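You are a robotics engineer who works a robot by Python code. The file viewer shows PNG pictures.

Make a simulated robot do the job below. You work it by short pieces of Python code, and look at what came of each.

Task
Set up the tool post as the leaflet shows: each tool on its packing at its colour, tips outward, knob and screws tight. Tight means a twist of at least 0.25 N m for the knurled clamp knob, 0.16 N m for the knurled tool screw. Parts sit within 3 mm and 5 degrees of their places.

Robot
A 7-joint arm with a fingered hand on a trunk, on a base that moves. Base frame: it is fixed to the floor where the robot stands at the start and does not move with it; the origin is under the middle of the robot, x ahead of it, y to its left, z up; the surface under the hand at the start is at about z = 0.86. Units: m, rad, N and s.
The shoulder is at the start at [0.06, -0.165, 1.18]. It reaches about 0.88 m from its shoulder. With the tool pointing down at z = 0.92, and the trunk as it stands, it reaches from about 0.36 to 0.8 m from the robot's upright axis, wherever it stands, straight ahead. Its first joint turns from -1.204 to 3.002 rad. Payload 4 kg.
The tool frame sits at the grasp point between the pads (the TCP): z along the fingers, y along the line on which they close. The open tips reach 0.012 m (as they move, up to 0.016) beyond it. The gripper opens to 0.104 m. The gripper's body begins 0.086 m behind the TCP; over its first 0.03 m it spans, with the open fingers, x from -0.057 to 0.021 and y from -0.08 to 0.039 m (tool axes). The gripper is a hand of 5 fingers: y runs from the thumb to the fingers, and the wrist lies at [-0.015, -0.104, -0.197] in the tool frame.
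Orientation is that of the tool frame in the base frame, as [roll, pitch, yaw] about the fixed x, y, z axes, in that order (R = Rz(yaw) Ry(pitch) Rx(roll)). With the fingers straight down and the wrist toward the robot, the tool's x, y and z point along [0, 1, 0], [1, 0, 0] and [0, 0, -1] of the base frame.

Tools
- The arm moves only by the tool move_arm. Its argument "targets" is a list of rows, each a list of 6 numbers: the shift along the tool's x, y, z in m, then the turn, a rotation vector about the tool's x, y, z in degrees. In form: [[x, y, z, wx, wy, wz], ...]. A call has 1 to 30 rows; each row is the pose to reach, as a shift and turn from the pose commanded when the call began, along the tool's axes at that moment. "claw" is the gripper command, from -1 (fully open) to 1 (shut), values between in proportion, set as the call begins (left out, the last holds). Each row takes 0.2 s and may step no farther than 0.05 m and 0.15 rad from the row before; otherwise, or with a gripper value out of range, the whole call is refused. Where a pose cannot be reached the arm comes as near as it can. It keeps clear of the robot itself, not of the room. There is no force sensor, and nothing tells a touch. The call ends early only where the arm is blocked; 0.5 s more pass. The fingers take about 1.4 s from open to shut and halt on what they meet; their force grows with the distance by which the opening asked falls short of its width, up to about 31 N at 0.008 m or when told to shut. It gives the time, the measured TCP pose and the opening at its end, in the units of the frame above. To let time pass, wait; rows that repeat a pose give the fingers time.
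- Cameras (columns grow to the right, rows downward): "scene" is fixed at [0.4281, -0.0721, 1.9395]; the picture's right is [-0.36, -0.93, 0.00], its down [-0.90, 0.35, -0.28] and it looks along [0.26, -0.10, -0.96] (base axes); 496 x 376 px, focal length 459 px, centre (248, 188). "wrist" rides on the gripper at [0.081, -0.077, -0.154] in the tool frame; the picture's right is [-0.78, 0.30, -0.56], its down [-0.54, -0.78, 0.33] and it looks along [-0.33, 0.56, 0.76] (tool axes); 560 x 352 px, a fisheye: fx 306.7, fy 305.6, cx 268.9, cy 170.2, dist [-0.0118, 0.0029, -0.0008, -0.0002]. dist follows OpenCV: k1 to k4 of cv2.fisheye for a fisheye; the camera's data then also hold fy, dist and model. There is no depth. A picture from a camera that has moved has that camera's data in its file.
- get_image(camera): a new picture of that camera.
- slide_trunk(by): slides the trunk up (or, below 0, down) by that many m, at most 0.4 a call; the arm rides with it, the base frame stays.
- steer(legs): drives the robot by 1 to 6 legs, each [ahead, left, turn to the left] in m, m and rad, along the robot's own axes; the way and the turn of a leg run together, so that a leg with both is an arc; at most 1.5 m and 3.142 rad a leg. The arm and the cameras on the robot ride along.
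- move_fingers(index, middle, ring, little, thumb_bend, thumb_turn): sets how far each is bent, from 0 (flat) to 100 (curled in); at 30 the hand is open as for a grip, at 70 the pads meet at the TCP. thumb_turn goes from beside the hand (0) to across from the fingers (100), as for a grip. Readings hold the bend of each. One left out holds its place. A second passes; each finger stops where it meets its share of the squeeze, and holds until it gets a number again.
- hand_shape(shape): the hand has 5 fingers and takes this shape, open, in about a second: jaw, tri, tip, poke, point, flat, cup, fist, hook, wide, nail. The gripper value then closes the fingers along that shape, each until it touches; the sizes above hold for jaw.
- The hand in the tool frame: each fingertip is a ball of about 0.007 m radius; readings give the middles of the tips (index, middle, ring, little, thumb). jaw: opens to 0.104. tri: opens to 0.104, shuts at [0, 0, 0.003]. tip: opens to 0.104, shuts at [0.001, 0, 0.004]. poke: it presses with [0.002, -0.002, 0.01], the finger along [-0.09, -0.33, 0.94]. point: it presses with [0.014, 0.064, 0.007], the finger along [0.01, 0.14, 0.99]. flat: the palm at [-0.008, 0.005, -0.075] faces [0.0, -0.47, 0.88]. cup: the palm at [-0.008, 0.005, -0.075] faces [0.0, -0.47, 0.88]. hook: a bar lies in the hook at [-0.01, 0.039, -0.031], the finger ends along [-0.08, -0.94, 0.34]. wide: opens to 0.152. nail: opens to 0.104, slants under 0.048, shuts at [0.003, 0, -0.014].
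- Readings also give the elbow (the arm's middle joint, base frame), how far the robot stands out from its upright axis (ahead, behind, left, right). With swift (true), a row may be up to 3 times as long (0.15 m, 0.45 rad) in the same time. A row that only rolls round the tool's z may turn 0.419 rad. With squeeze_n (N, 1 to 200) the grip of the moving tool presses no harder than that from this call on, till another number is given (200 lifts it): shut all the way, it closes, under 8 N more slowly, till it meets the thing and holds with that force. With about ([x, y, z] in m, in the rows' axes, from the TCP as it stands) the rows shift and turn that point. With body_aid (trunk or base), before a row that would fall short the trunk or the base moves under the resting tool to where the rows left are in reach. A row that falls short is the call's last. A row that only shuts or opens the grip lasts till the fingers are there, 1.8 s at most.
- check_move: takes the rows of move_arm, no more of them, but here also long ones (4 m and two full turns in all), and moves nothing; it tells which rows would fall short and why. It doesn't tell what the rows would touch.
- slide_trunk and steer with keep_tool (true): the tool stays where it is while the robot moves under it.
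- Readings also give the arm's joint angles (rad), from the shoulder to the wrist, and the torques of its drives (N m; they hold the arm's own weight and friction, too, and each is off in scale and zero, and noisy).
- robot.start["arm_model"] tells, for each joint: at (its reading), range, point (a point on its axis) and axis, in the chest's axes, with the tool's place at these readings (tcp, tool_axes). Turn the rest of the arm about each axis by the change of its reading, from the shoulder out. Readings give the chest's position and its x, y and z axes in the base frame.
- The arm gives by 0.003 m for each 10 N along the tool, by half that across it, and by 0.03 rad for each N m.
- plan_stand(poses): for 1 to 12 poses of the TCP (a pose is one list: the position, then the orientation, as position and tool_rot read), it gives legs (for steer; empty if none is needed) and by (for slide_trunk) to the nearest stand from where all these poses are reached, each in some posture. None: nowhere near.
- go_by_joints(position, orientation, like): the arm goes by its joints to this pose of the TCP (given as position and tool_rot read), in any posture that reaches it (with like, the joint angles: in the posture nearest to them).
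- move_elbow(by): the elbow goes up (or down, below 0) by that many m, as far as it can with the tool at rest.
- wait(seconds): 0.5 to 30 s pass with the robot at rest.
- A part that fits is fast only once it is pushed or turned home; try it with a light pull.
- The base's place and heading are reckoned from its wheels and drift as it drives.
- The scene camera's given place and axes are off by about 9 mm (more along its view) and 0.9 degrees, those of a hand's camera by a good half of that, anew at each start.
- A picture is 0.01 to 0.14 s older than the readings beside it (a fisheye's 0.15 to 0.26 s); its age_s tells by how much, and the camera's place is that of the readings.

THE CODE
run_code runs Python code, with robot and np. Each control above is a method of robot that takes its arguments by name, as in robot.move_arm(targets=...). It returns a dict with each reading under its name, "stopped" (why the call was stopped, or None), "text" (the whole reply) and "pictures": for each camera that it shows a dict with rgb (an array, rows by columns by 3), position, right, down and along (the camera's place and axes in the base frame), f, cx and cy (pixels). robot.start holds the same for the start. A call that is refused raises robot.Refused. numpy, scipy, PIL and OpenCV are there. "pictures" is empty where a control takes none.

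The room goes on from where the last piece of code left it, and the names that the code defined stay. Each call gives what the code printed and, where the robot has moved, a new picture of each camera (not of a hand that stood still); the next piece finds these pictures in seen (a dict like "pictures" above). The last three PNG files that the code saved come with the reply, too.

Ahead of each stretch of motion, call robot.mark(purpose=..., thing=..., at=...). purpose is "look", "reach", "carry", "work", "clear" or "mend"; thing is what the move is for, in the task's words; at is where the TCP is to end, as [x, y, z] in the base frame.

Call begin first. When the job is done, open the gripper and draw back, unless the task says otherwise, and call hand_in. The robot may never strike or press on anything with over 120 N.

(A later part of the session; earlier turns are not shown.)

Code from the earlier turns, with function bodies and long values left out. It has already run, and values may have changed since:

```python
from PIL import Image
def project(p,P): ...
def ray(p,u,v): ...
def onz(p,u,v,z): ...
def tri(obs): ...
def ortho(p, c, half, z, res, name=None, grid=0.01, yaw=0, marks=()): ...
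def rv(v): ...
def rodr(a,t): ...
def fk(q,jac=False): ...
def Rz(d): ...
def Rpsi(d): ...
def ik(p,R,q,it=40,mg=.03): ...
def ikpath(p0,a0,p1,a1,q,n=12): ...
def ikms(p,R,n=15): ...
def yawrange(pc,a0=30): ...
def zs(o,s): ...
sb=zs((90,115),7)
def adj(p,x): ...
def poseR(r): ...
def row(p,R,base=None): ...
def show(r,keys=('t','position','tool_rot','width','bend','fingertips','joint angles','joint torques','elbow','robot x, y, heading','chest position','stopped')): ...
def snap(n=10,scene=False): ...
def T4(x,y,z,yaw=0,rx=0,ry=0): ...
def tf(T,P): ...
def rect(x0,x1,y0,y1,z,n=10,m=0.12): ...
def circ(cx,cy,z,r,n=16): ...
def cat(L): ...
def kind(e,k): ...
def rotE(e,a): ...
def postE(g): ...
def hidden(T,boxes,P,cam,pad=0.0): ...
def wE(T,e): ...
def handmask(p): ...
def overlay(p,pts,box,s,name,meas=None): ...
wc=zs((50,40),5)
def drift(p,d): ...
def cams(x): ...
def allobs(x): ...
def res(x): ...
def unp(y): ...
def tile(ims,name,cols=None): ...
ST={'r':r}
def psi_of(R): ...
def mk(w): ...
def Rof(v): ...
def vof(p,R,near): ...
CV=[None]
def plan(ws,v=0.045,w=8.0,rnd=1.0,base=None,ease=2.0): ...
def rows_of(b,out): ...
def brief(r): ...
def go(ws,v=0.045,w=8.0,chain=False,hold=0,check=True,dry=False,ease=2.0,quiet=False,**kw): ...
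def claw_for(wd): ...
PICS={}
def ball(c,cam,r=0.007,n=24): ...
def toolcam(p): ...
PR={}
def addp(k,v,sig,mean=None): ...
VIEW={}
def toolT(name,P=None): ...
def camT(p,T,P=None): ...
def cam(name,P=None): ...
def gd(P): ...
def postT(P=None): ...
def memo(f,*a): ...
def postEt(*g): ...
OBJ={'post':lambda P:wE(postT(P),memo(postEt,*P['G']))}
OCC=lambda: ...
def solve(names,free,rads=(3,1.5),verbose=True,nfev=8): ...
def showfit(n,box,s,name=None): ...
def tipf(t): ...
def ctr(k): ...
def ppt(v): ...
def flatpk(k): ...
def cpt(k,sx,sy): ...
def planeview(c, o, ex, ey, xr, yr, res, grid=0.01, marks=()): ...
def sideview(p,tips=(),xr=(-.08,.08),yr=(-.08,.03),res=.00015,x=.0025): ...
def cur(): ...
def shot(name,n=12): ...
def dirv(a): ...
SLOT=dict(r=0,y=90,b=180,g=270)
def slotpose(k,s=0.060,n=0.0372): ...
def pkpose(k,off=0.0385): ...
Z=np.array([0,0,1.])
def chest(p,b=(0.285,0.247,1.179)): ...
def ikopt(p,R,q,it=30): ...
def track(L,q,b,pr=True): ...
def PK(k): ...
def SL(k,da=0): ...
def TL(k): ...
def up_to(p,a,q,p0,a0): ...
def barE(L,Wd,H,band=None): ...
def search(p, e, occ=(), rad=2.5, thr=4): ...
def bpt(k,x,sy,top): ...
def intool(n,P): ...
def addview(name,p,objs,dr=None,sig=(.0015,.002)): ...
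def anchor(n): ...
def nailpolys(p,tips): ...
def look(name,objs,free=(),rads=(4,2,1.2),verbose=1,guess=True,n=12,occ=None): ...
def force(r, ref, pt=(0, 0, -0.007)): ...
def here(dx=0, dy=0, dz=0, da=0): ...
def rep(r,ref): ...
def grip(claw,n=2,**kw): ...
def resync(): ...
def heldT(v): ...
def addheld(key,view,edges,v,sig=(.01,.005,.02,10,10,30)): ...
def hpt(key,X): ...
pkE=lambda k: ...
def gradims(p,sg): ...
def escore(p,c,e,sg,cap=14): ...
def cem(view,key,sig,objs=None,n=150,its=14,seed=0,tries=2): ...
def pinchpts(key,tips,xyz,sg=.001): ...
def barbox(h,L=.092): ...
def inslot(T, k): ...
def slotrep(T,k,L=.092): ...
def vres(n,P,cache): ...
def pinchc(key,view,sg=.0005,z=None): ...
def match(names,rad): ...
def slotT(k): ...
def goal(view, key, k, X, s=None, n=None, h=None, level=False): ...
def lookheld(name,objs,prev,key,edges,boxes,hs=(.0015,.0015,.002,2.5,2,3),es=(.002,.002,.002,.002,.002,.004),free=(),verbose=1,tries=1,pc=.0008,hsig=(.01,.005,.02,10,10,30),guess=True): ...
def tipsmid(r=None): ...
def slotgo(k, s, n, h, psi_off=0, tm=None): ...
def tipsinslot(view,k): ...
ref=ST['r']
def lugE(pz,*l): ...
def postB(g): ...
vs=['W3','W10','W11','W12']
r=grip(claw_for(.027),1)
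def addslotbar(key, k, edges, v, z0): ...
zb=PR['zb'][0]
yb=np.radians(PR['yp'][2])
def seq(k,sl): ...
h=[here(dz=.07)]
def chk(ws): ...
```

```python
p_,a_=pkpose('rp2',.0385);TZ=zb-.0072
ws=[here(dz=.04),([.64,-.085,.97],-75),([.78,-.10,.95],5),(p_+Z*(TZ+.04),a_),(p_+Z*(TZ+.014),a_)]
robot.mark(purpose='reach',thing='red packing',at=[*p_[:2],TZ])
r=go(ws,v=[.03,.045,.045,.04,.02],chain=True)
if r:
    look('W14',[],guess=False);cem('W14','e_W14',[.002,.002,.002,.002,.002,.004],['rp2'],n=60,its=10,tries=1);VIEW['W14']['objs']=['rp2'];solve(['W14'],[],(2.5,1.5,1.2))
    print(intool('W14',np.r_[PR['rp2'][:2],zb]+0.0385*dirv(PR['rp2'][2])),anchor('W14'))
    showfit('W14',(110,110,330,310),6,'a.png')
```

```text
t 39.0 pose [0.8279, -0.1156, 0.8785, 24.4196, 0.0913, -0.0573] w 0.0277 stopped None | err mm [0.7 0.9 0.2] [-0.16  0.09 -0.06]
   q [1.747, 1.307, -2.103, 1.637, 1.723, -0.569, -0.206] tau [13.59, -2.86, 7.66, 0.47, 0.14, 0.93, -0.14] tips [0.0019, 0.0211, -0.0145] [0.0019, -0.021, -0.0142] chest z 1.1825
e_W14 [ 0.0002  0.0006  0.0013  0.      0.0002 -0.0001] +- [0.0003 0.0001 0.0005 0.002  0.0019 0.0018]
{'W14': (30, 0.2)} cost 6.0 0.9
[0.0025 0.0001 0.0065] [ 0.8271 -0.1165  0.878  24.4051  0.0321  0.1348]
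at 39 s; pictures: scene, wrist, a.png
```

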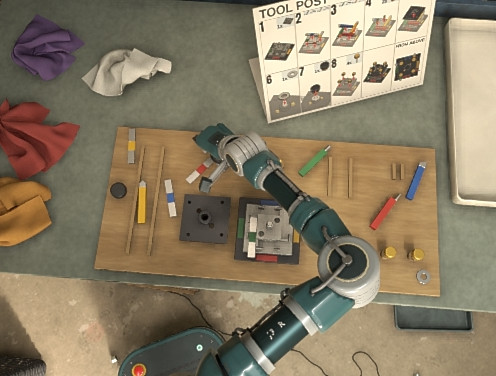

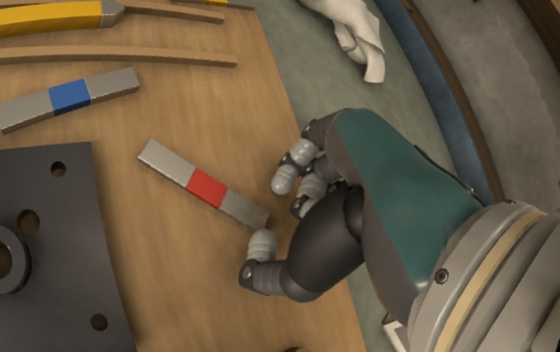

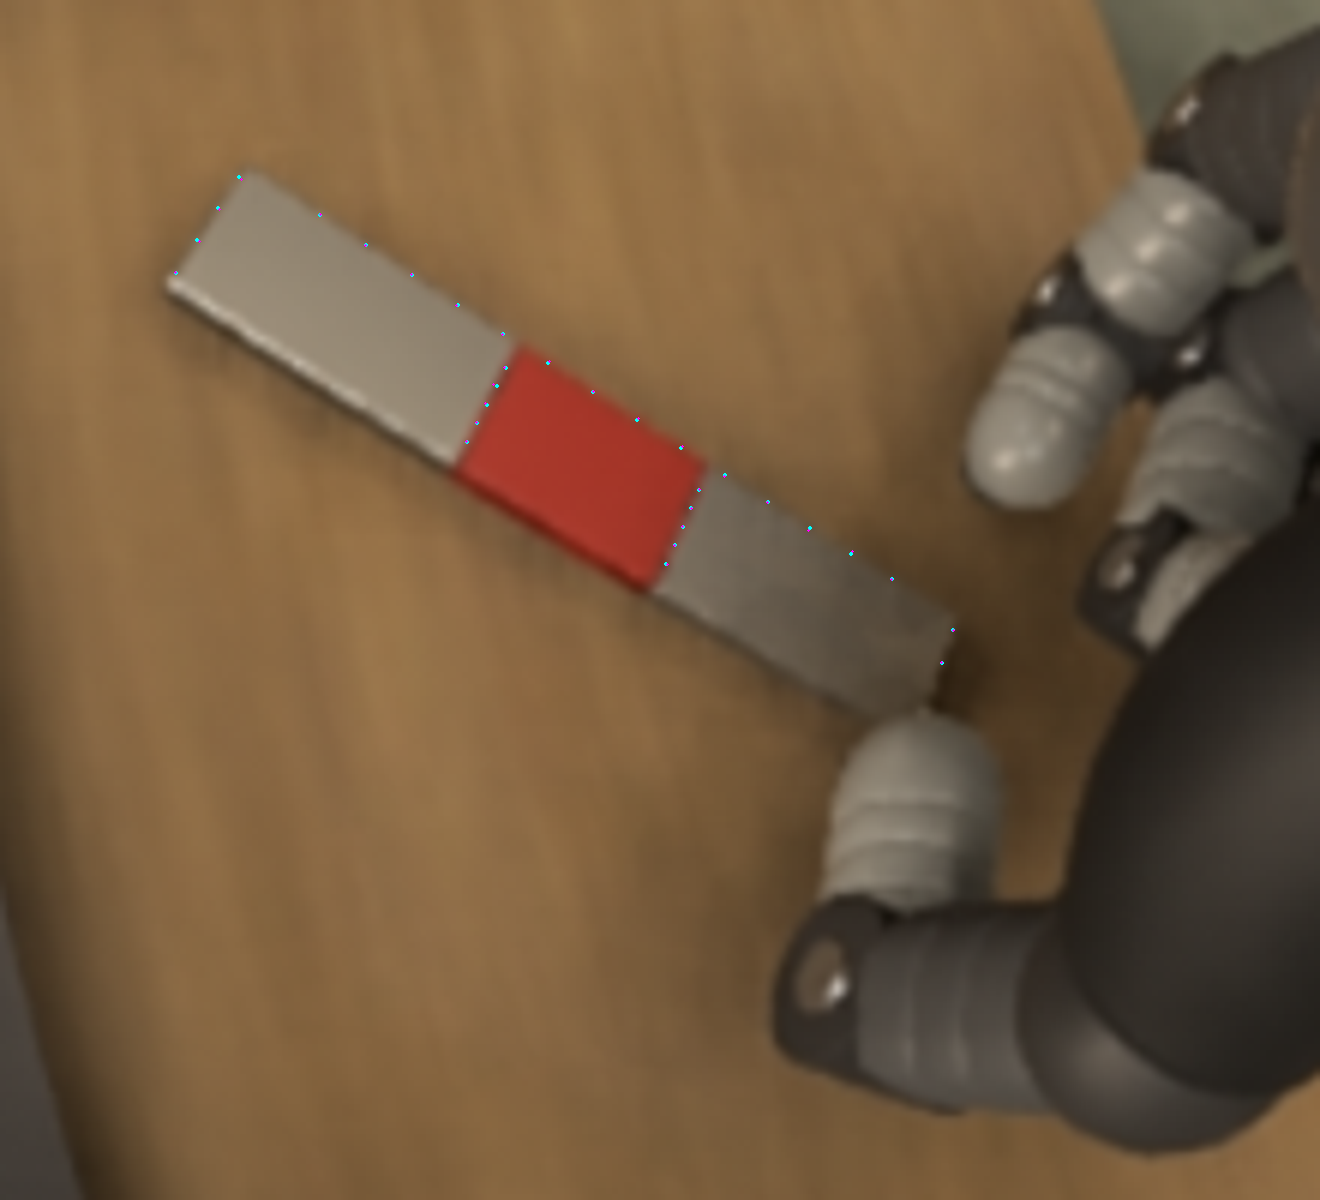

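```python
def touchdown(p_,a_,z,fmin=2.5,steps=3,v=.006):
    ref=ST['r'];r=go([(p_+Z*(z+.007),a_),(p_+Z*z,a_)],v=v,chain=True,quiet=True,ease=1.5);rep(r,ref)
    for i in range(steps):
        if force(r,ref)[2]>fmin: break
        r=go([here(dz=-.001)],v=.004,chain=True,quiet=True,check=False,ease=0);rep(r,ref)
    return ref
p_,a_=pkpose('rp2',.0375)
ref=touchdown(p_,a_,zb-.0078)
r=grip(1,3,squeeze_n=12);rep(r,ref)
look('W15',['rp2','bp'],free=[],rads=(2.5,1.5));showfit('W15',(110,110,330,310),6,'a.png')
```

```text
z 0.8653 cmd 0.8637 F [ 0.1 -0.2  2.7] tips [0.004, 0.021, -0.0141] [0.0019, -0.021, -0.0142] w 0.0277
t 41.4 pose [0.826, -0.1168, 0.8653, 24.4197, 0.034, 0.0573] w 0.0122 stopped None | err mm [-0.8 -1.2  1.6] [-0.16  0.03  0.06]
   q [1.714, 1.297, -2.105, 1.623, 1.728, -0.536, -0.218] tau [12.12, -2.62, 6.0, 1.3, 0.12, 0.38, -0.18] tips [0.0029, 0.0119, -0.0143] [0.003, -0.0153, -0.0151] chest z 1.1825
z 0.8653 cmd 0.8637 F [ 1.7 -0.5  2.7] tips [0.0029, 0.0119, -0.0143] [0.003, -0.0153, -0.0151] w 0.0122
e_W15 [ 0.0003  0.0016  0.0001  0.0013 -0.0011 -0.0014] +- [0.0002 0.0001 0.0002 0.0019 0.0017 0.0013]
{'W15': (83, 0.22)} cost 22.3 2.4
at 41 s; pictures: scene, wrist, a.png
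```

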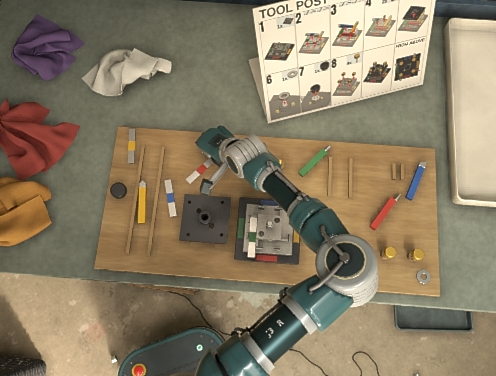

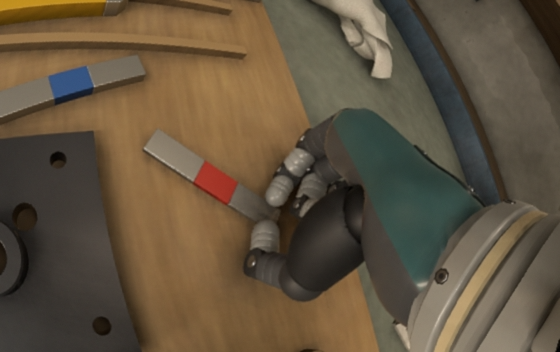

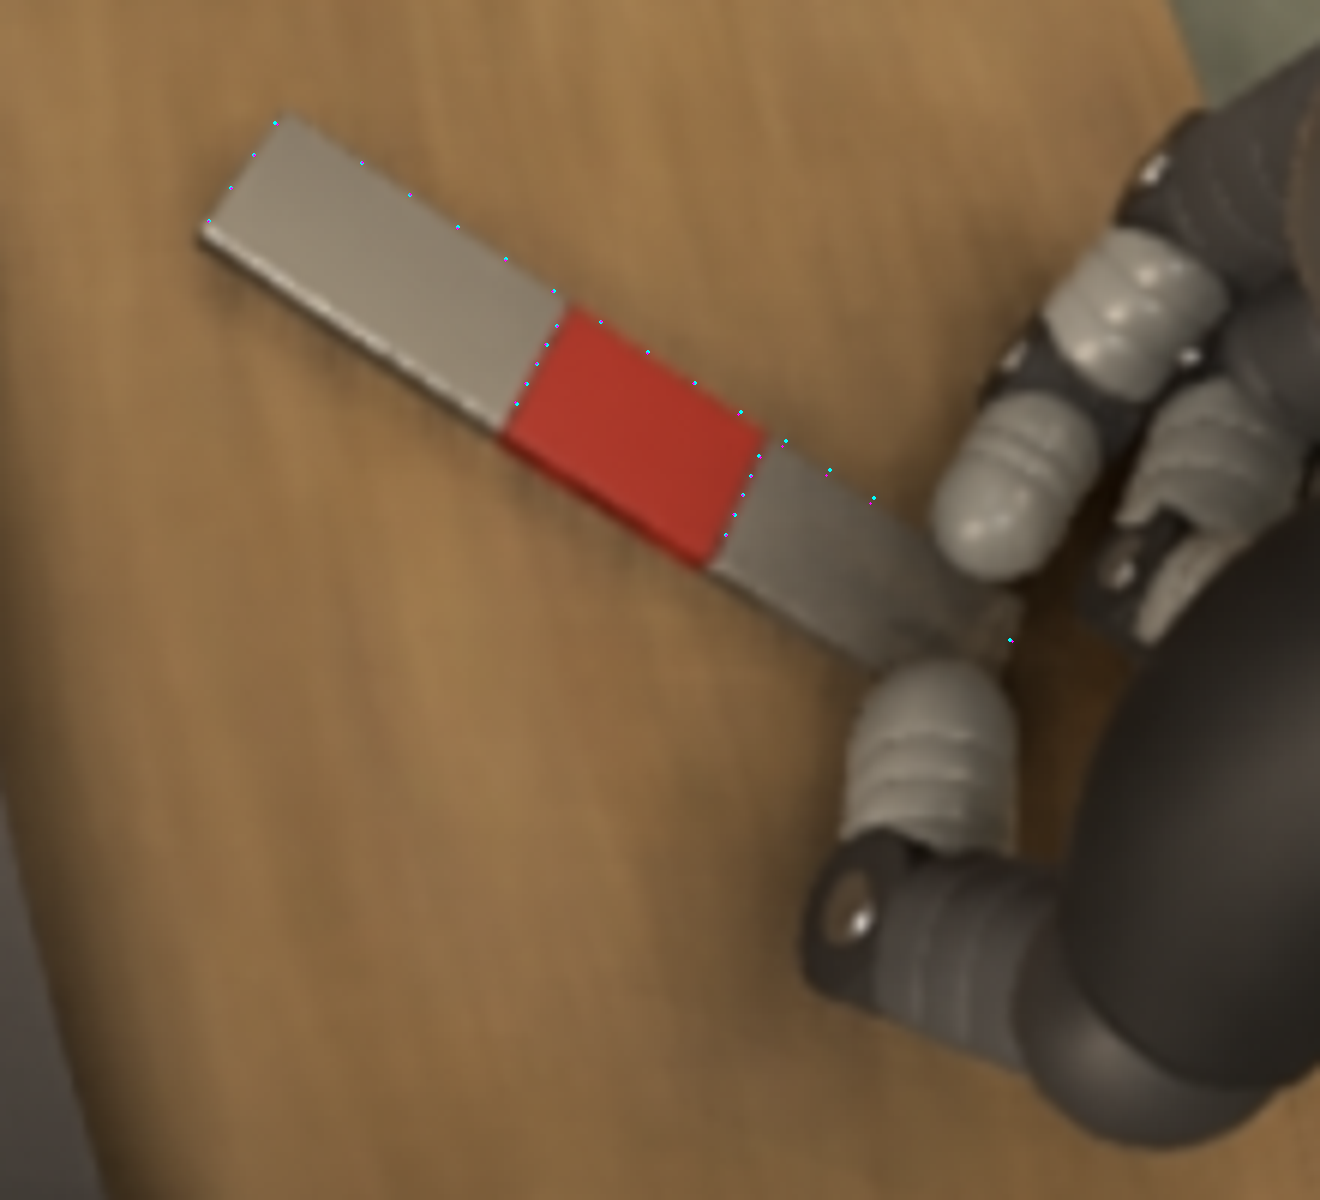

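```python
psr,asr=slotpose('r',s=.063)
robot.mark(purpose='carry',thing='red packing',at=[*psr[:2],0.889])
r=go([here(dz=.03)],v=.008,chain=True)
lookheld('W16',['bp'],[.0405,-.0015,-.007,0,0,-3],'h16',pkE('rp'),barbox(.003),hs=(.0015,.0015,.004,3,2,8),es=None,tries=2)
print(tf(toolT('W16')@heldT(PR['h16']),[[.046,0,0],[-.046,0,0]]),tf(np.linalg.inv(heldT(PR['h16'])),np.array(ST['r']['fingertips'])[[0,4]]))
showfit('W16',(110,110,330,310),6,'a.png')
```

```text
t 42.9 pose [0.8262, -0.1178, 0.8937, 24.7634, -0.034, 0.1719] w 0.0088 stopped None | err mm [-0.6 -2.2 -0. ] [ 0.18 -0.03  0.17]
   q [1.758, 1.326, -2.065, 1.648, 1.73, -0.62, -0.222] tau [14.58, -3.68, 7.56, 1.39, 0.07, 0.93, -0.1] tips [0.0045, 0.0115, -0.0134] [0.0029, -0.0144, -0.0144] chest z 1.1825
h16 [  0.0393  -0.0032   0.0062  -2.9307  -1.3864 -17.1316] +- [0.0002 0.0005 0.0009 0.6153 4.3528 1.153 ]
e_W16 [ 0.0015  0.0025  0.0006 -0.0001  0.0002  0.0004] +- [0.0003 0.0004 0.0007 0.002  0.002  0.0017]
{'W16': (68, 0.11)} cost 14.6 4.9
[[ 0.7854 -0.0421  0.8745]
 [ 0.8264 -0.12    0.9013]] [[-0.0397 -0.0131  0.008 ]
 [-0.0402  0.0128  0.0095]]
at 43 s; pictures: scene, wrist, a.png
```

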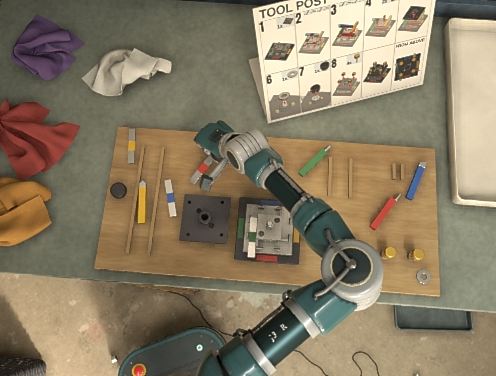

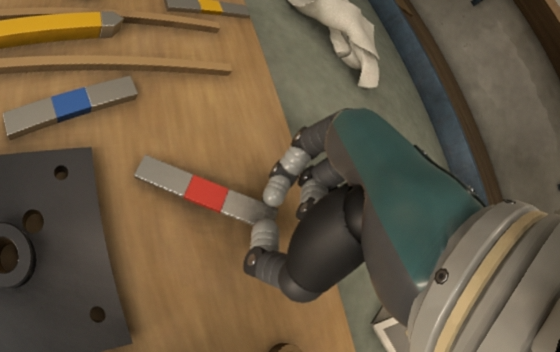

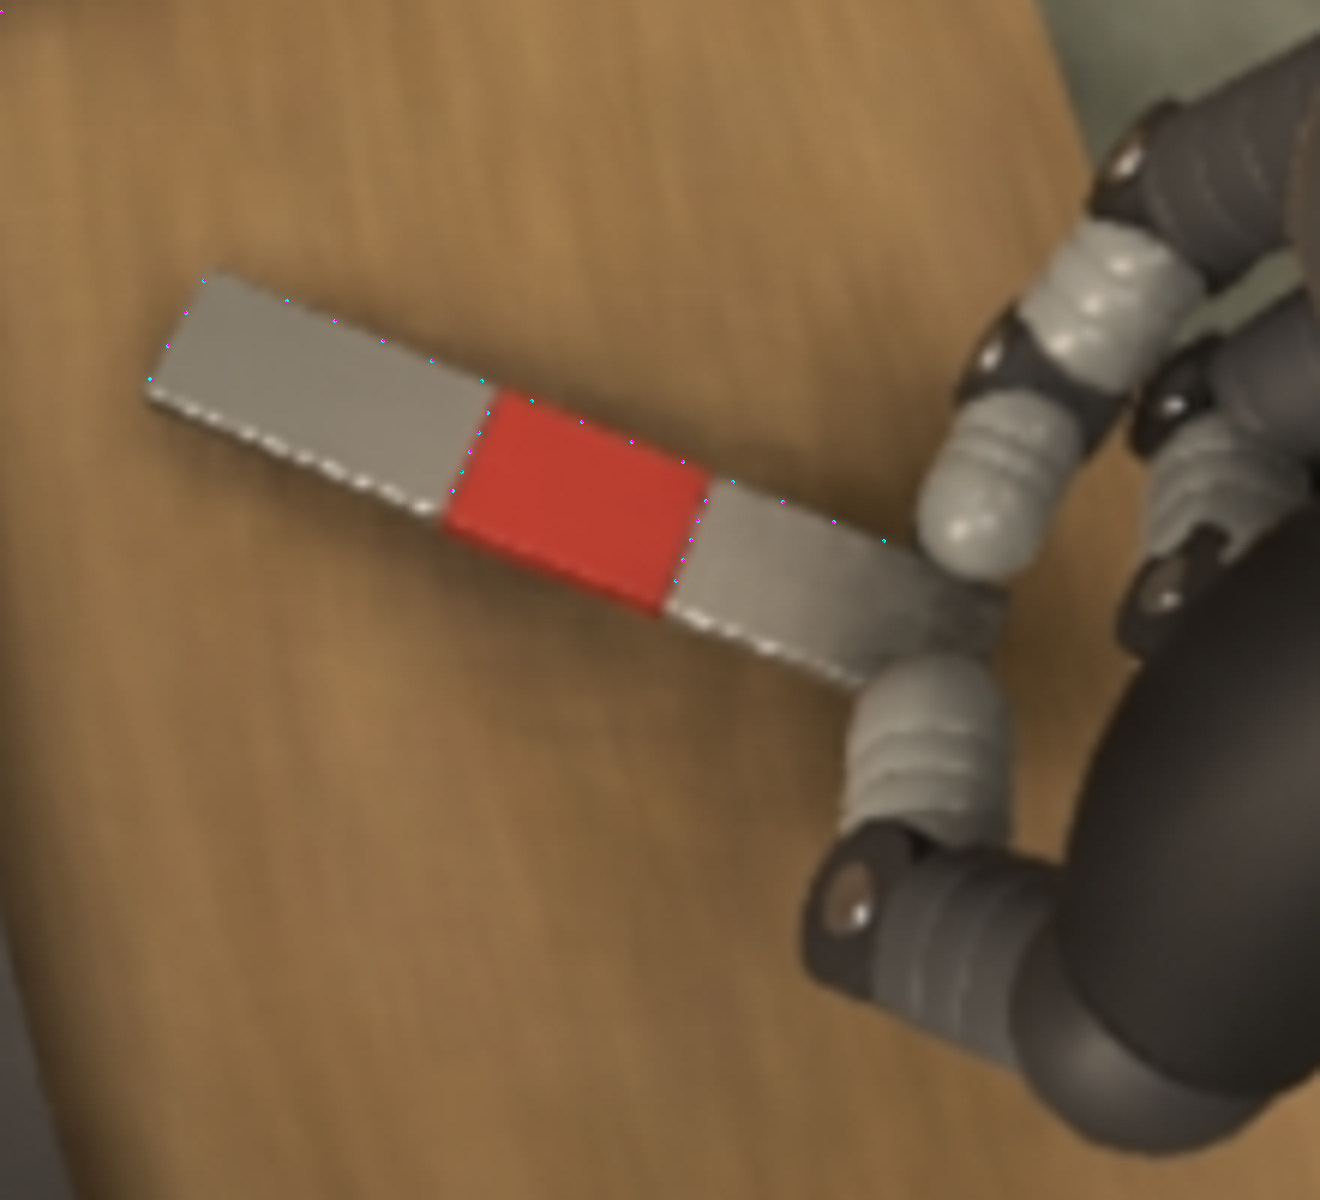

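```python
r=grip(1,2,squeeze_n=200)
r=go([here(dz=.014)],v=.006,chain=True)
lookheld('W17',['bp'],'h16','h17',pkE('rp'),barbox(.003),hs=(.0015,.0015,.004,3,2,6),es=None,tries=2)
print(tf(toolT('W17')@heldT(PR['h17']),[[.046,0,0],[-.046,0,0]]),tf(np.linalg.inv(heldT(PR['h17'])),np.array(ST['r']['fingertips'])[[0,4]]))
showfit('W17',(110,110,330,310),6,'a.png')
```

```text
t 43.7 pose [0.8259, -0.1174, 0.8938, 24.8782, 0.0913, 0.1719] w 0.008 stopped None | err mm [-0.9 -1.8  0.1] [0.29 0.09 0.17]
   q [1.758, 1.326, -2.065, 1.649, 1.73, -0.62, -0.22] tau [13.73, -3.16, 7.45, 0.95, 0.14, 1.03, -0.14] tips [0.0032, 0.0114, -0.0129] [0.0029, -0.0144, -0.0144] chest z 1.1825
t 45.0 pose [0.8267, -0.1162, 0.9067, 24.7636, 0.0913, 0.1719] w 0.0061 stopped None | err mm [-0.1 -0.6 -1. ] [0.18 0.09 0.17]
   q [1.848, 1.328, -2.124, 1.662, 1.742, -0.646, -0.211] tau [14.24, -4.45, 7.76, 1.2, 0.08, 0.95, -0.08] tips [0.0038, 0.0107, -0.0131] [0.0026, -0.0134, -0.0128] chest z 1.1811
h17 [  0.0368  -0.0005   0.0122  -1.0523  -6.4163 -20.4683] +- [0.0003 0.0006 0.0012 0.6861 3.5473 1.2559]
e_W17 [ 0.0012  0.0032 -0.0003  0.0002  0.0002  0.0009] +- [0.0003 0.0003 0.0006 0.002  0.002  0.0018]
{'W17': (65, 0.11)} cost 10.6 6.1
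[[ 0.7915 -0.0419  0.8788]
 [ 0.8292 -0.1195  0.9106]] [[-0.0399 -0.0119  0.0108]
 [-0.0405  0.0121  0.0129]]
at 45 s; pictures: scene, wrist, a.png
```

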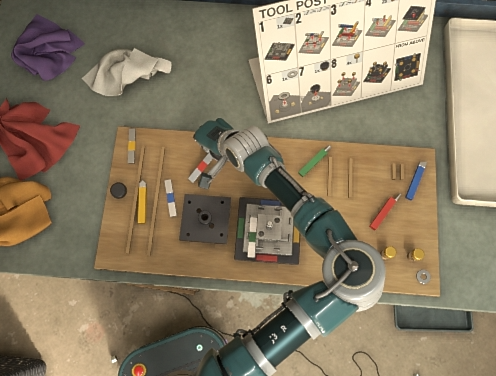

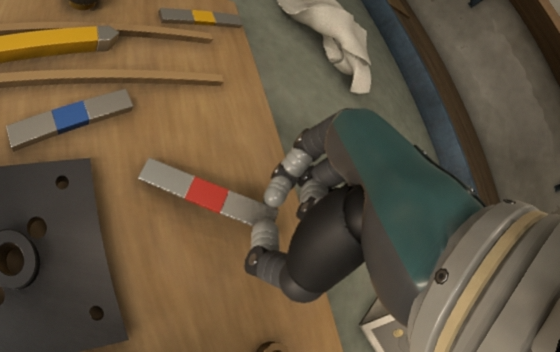

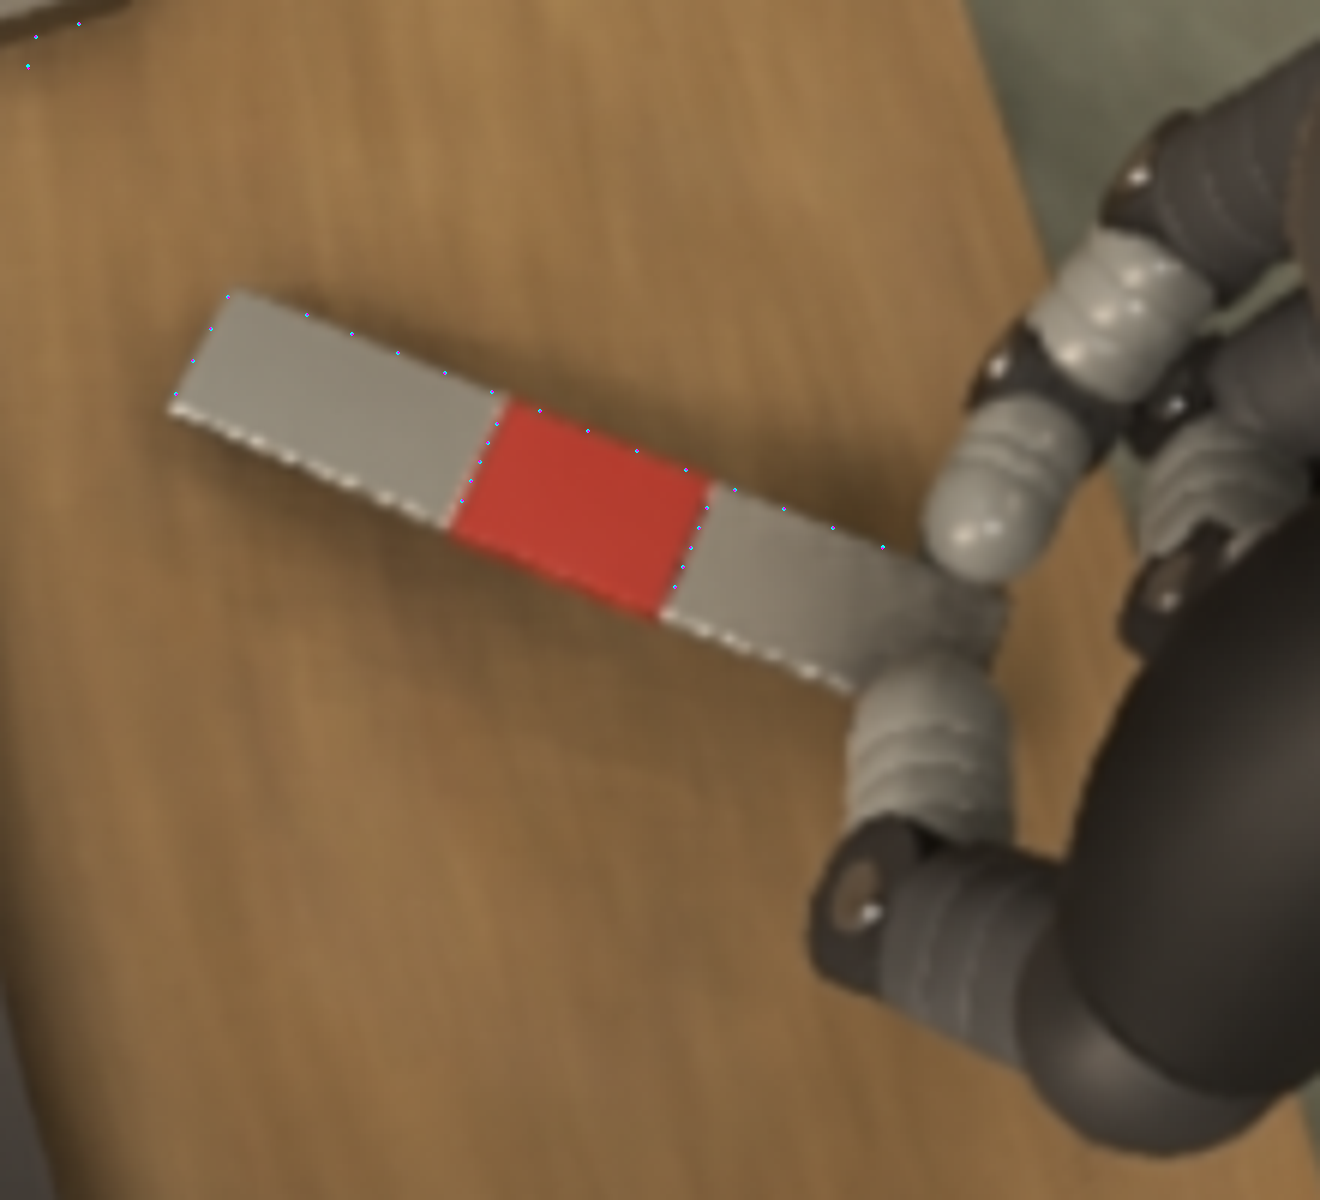

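```python
r=robot.wait(seconds=1.5);ST['r']=r;brief(r)
p=shot('W18')
tile([Image.fromarray(q['rgb']).crop((130,140,300,260)).resize((1360,960),Image.BICUBIC).resize((1020,720)) for q in(PICS['W17'],p)],'a.png',1)
print(np.abs(p['f32']-PICS['W17']['f32'])[150:230,135:280].mean())
```

```text
t 46.5 pose [0.8266, -0.1162, 0.9067, 24.8782, 0.0913, 0.1719] w 0.0041 stopped None | err mm [-0.2 -0.6 -1. ] [0.29 0.09 0.17]
   q [1.847, 1.328, -2.122, 1.662, 1.742, -0.646, -0.211] tau [14.12, -4.41, 7.55, 0.88, 0.13, 1.05, -0.12] tips [0.0038, 0.0107, -0.0131] [0.0033, -0.0142, -0.0125] chest z 1.1812
10.425
at 47 s; pictures: scene, wrist, a.png
```

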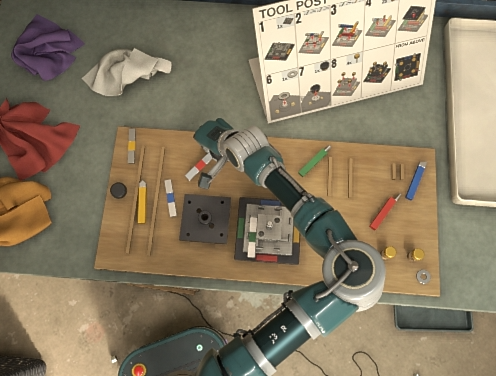

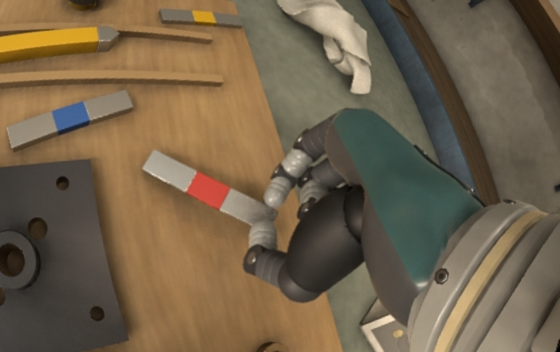

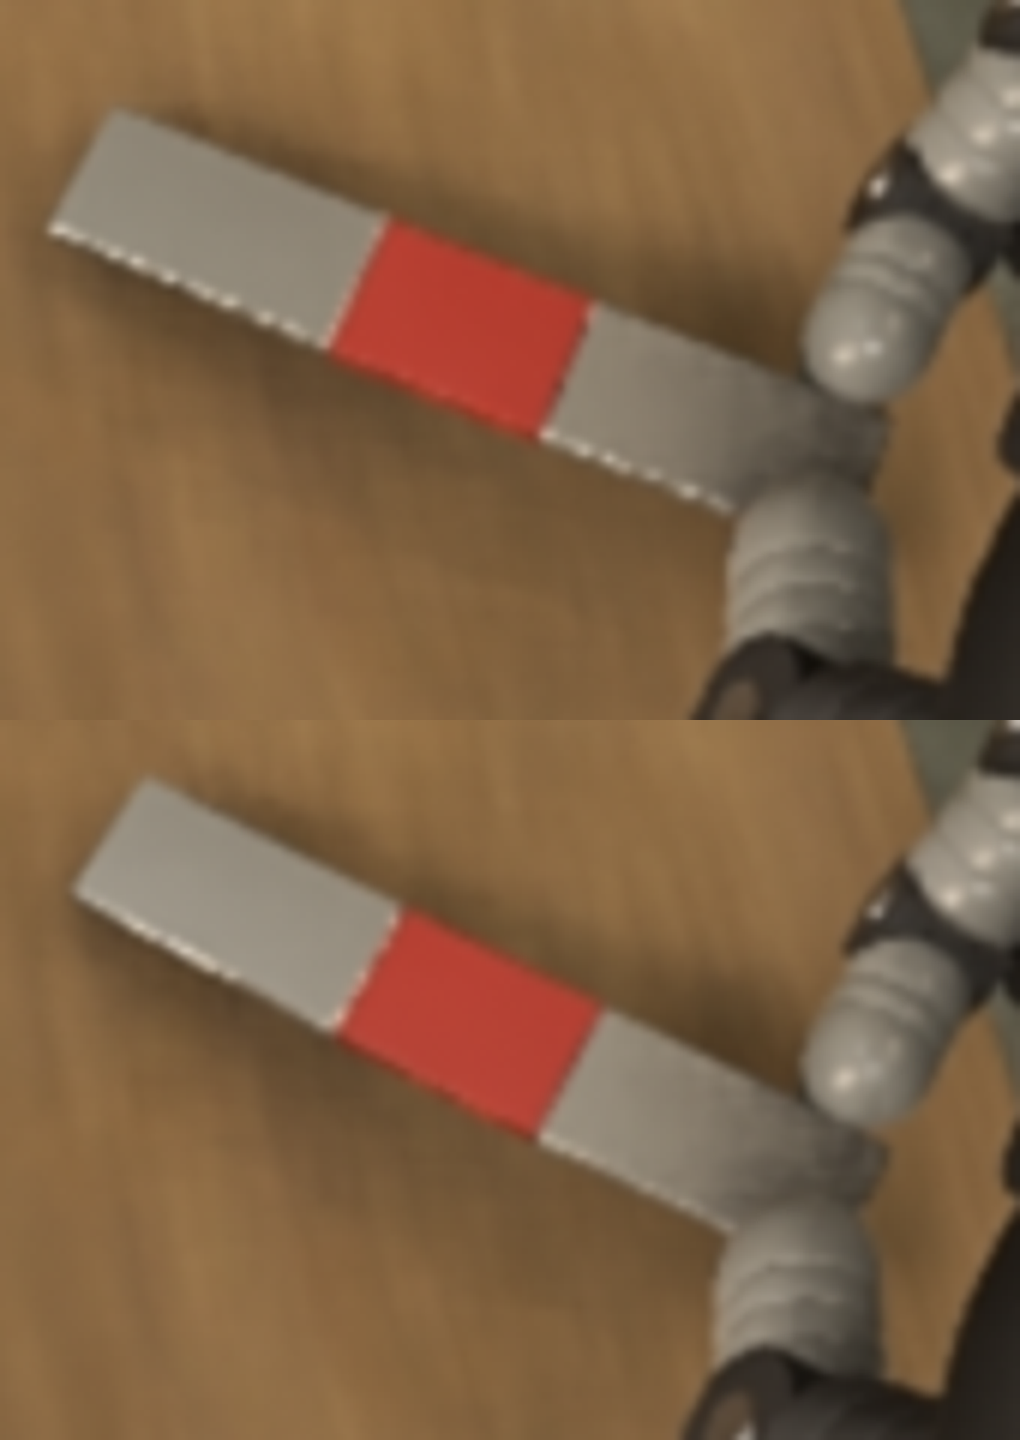

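```python
robot.mark(purpose='mend',thing='red packing',at=[*CV[0][:2],zb])
ref=ST['r']
r=go([here(dz=zb-.0005-CV[0][2])],v=.012,chain=True,squeeze_n=12,check=False,ease=1.5);rep(r,ref)
r=grip(claw_for(.030),1)
addp('rp3',PR['rp2']+[0,0,2],[.02,.02,8]);OBJ['rp3']=flatpk('rp3')
look('W19',['bp'],verbose=0);cem('W19','rp3',[.003,.003,4],n=60,its=10,tries=1);VIEW['W19']['objs'].append('rp3');solve(['W19'],['rp3'],(2.5,1.5,1.2))
print(intool('W19',np.r_[PR['rp3'][:2],zb]),anchor('W19'))
showfit('W19',(110,110,330,310),6,'a.png')
```

```text
t 48.0 pose [0.8261, -0.1162, 0.8705, 24.8782, 0.0913, 0.2292] w 0.0 stopped None | err mm [-0.7 -0.6 -0.5] [0.29 0.09 0.23]
   q [1.754, 1.3, -2.131, 1.628, 1.752, -0.55, -0.237] tau [14.15, -3.38, 7.27, 0.91, 0.06, 1.04, -0.11] tips [0.0044, 0.005, -0.0124] [0.002, -0.0071, -0.0151] chest z 1.1812
z 0.8705 cmd 0.871 F [ 0.6  0.7 -0.5] tips [0.0044, 0.005, -0.0124] [0.002, -0.0071, -0.0151] w 0.0
t 48.9 pose [0.8261, -0.1163, 0.8707, 24.8782, 0.0913, 0.1719] w 0.0295 stopped None | err mm [-0.7 -0.7 -0.3] [0.29 0.09 0.17]
   q [1.756, 1.3, -2.131, 1.628, 1.752, -0.55, -0.237] tau [14.1, -3.07, 7.2, 0.97, 0.09, 0.97, -0.12] tips [0.002, 0.0222, -0.0141] [0.0024, -0.0223, -0.0149] chest z 1.1812
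rp3 [  0.8095  -0.0776 -63.3671] +- [0.0186 0.0076 7.9802]
e_W19 [0.002  0.0034 0.0004 0.0007 0.0004 0.0015] +- [0.0003 0.0004 0.0007 0.0019 0.002  0.0018]
{'W19': (35, 0.15)} cost 11.8 7.9
[ 0.0394 -0.0006 -0.0004] [ 0.8267 -0.1131  0.871  24.8163  0.0272  0.21  ]
at 49 s; pictures: scene, wrist, a.png
```

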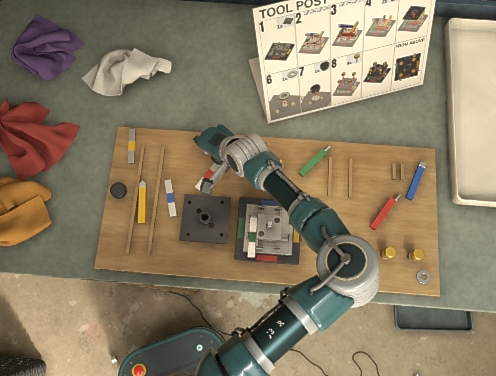

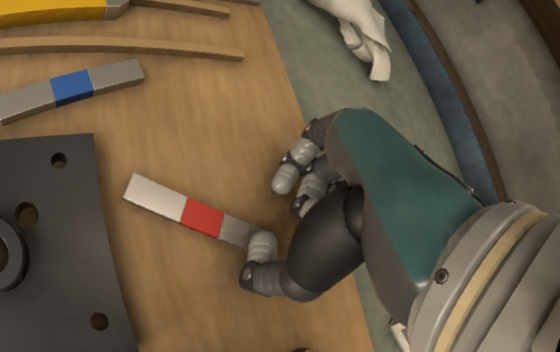

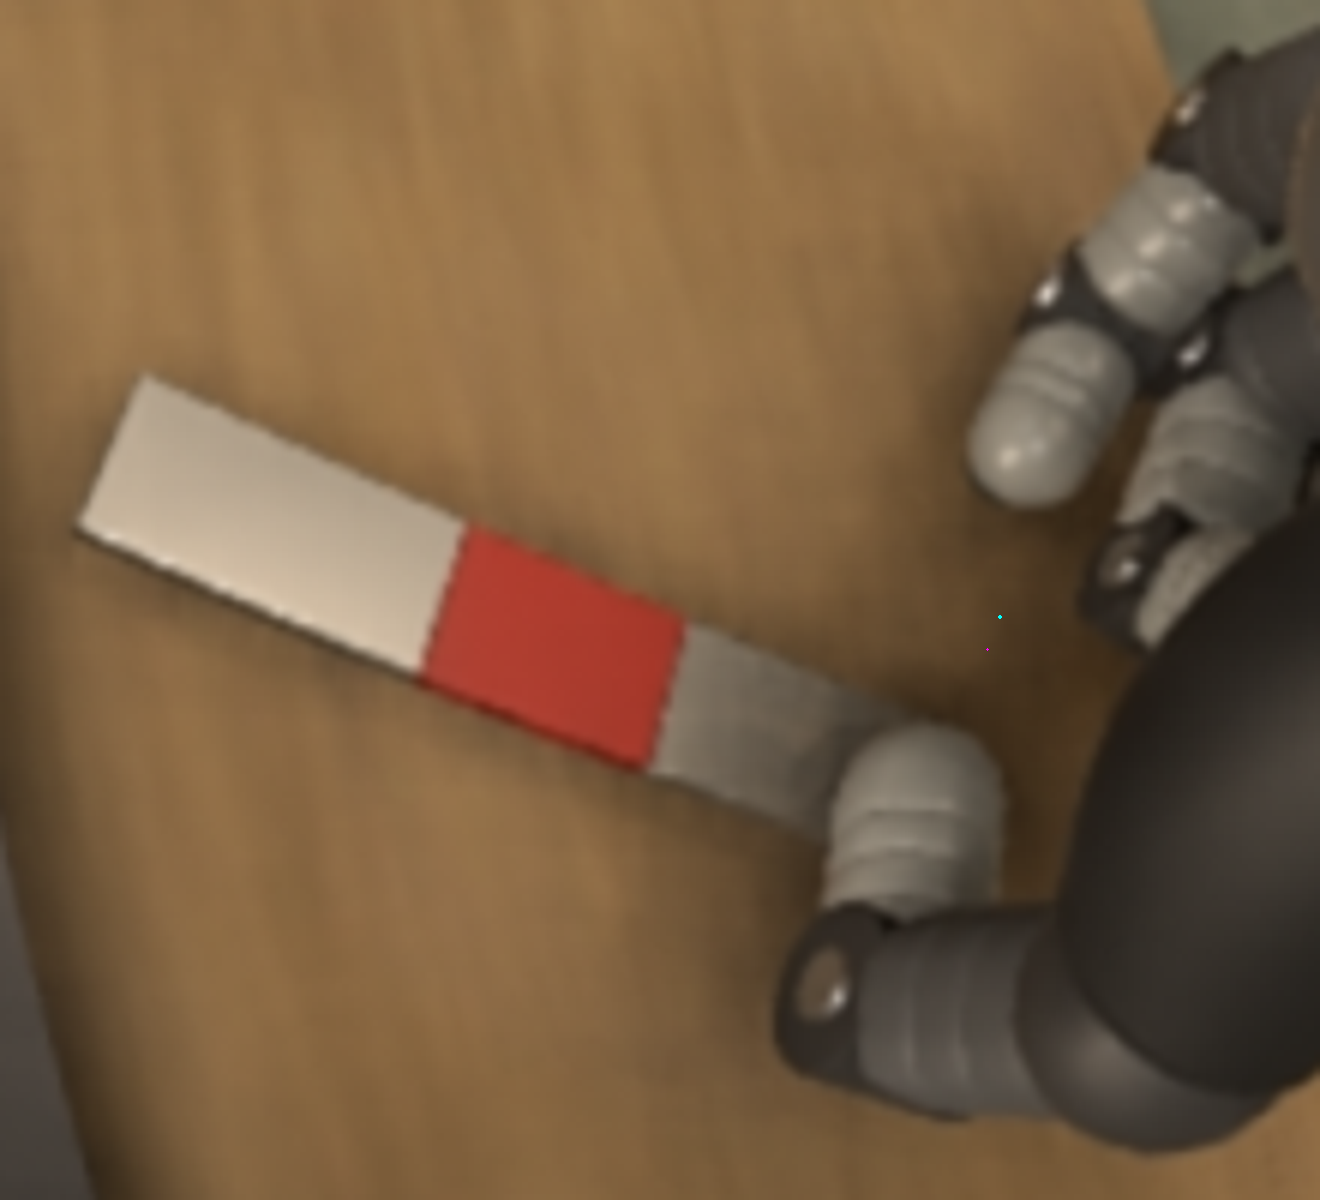

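```python
z19=zs((110,110),6);c=cam('W19')
a_=onz(c,*z19(112,447),zb+.003);m_=onz(c,*z19(558,648),zb+.003);d=m_-a_
addp('rp3',[*m_[:2],np.degrees(np.arctan2(d[1],d[0]))],[.02,.02,8])
# top plate
addp('plate',[.688,-.045,-25.3],[.02,.02,5]);addp('PG',[.055,.010,.014,.025,.008,.0171,.006,.0375,.043,.004],.003)
def plateE(a,t,br,bh,cr,dh,dr_,sn,ss,sr):
    L=[kind(rect(-a,a,-a,a,t,12),1),kind(rect(-a,a,-a,a,0,12),2),kind(circ(0,0,bh,cr,14),0),kind(circ(0,0,bh,br,16),0)]
    for sg in(1,-1): L.append(kind(circ(sg*dh,sg*dh,t,dr_,10),0))
    for k in range(4): L.append(rotE(kind(circ(-sn,-ss,t,sr,8),0),90*k))
    return cat(L)
OBJ['plate']=lambda P:wE(T4(*P['plate'][:2],P['zb'][0],P['plate'][2]),memo(plateE,*P['PG']))
def plpt(f): return lambda P,n:tf(T4(*P['plate'][:2],P['zb'][0],P['plate'][2]),f(P['PG']))
hole=lambda k:plpt(lambda g:Rz(90*k)@np.array([-g[7],-g[8],g[1]]))
cen=plpt(lambda g:[0,0,g[3]])
VIEW['W1']['pts']+=[(hole(0),wc(369,1020),.4),(hole(1),wc(566,850),.4),(hole(2),wc(400,642),.4),(hole(3),wc(194,796),.4),(cen,wc(389,814),.4),(plpt(lambda g:[g[5],g[5],g[1]]),wc(395,744),.5),(plpt(lambda g:[-g[5],-g[5],g[1]]),wc(370,907),.5)]
VIEW['S0']['pts']+=[(hole(0),sb(921,838),.4),(hole(1),sb(926,610),.4),(hole(2),sb(696,610),.4),(hole(3),sb(686,836),.4),(cen,sb(803,714),.4)]
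VIEW['W4']['pts']+=[(hole(1),(70,95),.7),(hole(2),(127,21),.7)]
VIEW['W19']['pts']+=[(hole(2),(59,160),.7),(hole(1),(99,321),.7)]
vs=['S0','W1','W3','W4','W8','W10','W12','W14','W17','W19']
solve(['S0','W1','W4','W19'],['plate','PG'],(0,0),verbose=1)
for n in vs: VIEW[n]['objs'].append('plate')
solve(vs,['plate','PG','rp3'],(3,2,1.2),verbose=1)
print(intool('W19',np.r_[PR['rp3'][:2],zb]),anchor('W19'))
Tp=T4(*PR['plate'][:2],zb,PR['plate'][2]);pp,aa=pkpose('rp3',.007)
print('knuckle in plate axes',tf(np.linalg.inv(Tp),pp+Z*zb-0.042*dirv(aa)),tf(np.linalg.inv(Tp),pp+Z*zb-0.05*dirv(aa)))
showfit('W19',(0,40,300,352),4,'a.png');showfit('W3',(140,50,270,180),8,'b.png')
```

```text
plate [  0.6876  -0.0475 -25.104 ] +- [0.0002 0.0002 1.1201]
PG [0.055  0.0114 0.014  0.0249 0.008  0.0171 0.006  0.0364 0.0418 0.004 ] +- [0.003  0.0006 0.003  0.0016 0.003  0.0004 0.003  0.0008 0.0007 0.003 ]
e_W1 [-0.0003 -0.0008 -0.0004 -0.0001 -0.001   0.0023] +- [0.0003 0.0004 0.0003 0.0012 0.0013 0.0006]
e_W4 [ 0.0001  0.0011  0.0008 -0.0004  0.001   0.0006] +- [0.0001 0.0001 0.0003 0.0015 0.0015 0.0009]
e_W19 [0.0016 0.0025 0.0022 0.0008 0.0005 0.0009] +- [0.0003 0.0002 0.0004 0.0019 0.002  0.0018]
{'S0': (423, 0.11), 'W1': (326, 0.16), 'W4': (136, 0.18), 'W19': (39, 0.22)} cost 209.8 11.6
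plate [  0.6877  -0.0476 -25.322 ] +- [0.     0.0001 0.0605]
PG [0.056  0.0112 0.0149 0.0251 0.0084 0.0171 0.0061 0.0363 0.0419 0.0041] +- [0.0001 0.0001 0.     0.0002 0.0001 0.     0.     0.0001 0.0001 0.    ]
rp3 [  0.7923  -0.089  -57.0795] +- [0.0002 0.0002 0.2567]
{'S0': (553, 0.11), 'W1': (456, 0.14), 'W3': (508, 0.2), 'W4': (217, 0.19), 'W8': (178, 0.19), 'W10': (401, 0.2), 'W12': (353, 0.21), 'W14': (82, 0.21), 'W17': (92, 0.19), 'W19': (88, 0.36)} cost 808.2 83.2
[ 0.0374 -0.021   0.0009] [ 0.8272 -0.1139  0.8723 25.1366  0.0184  0.2818]
knuckle in plate axes [ 0.0982 -0.0334  0.    ] [ 0.094  -0.0402  0.    ]
at 49 s; pictures: a.png, b.png
```

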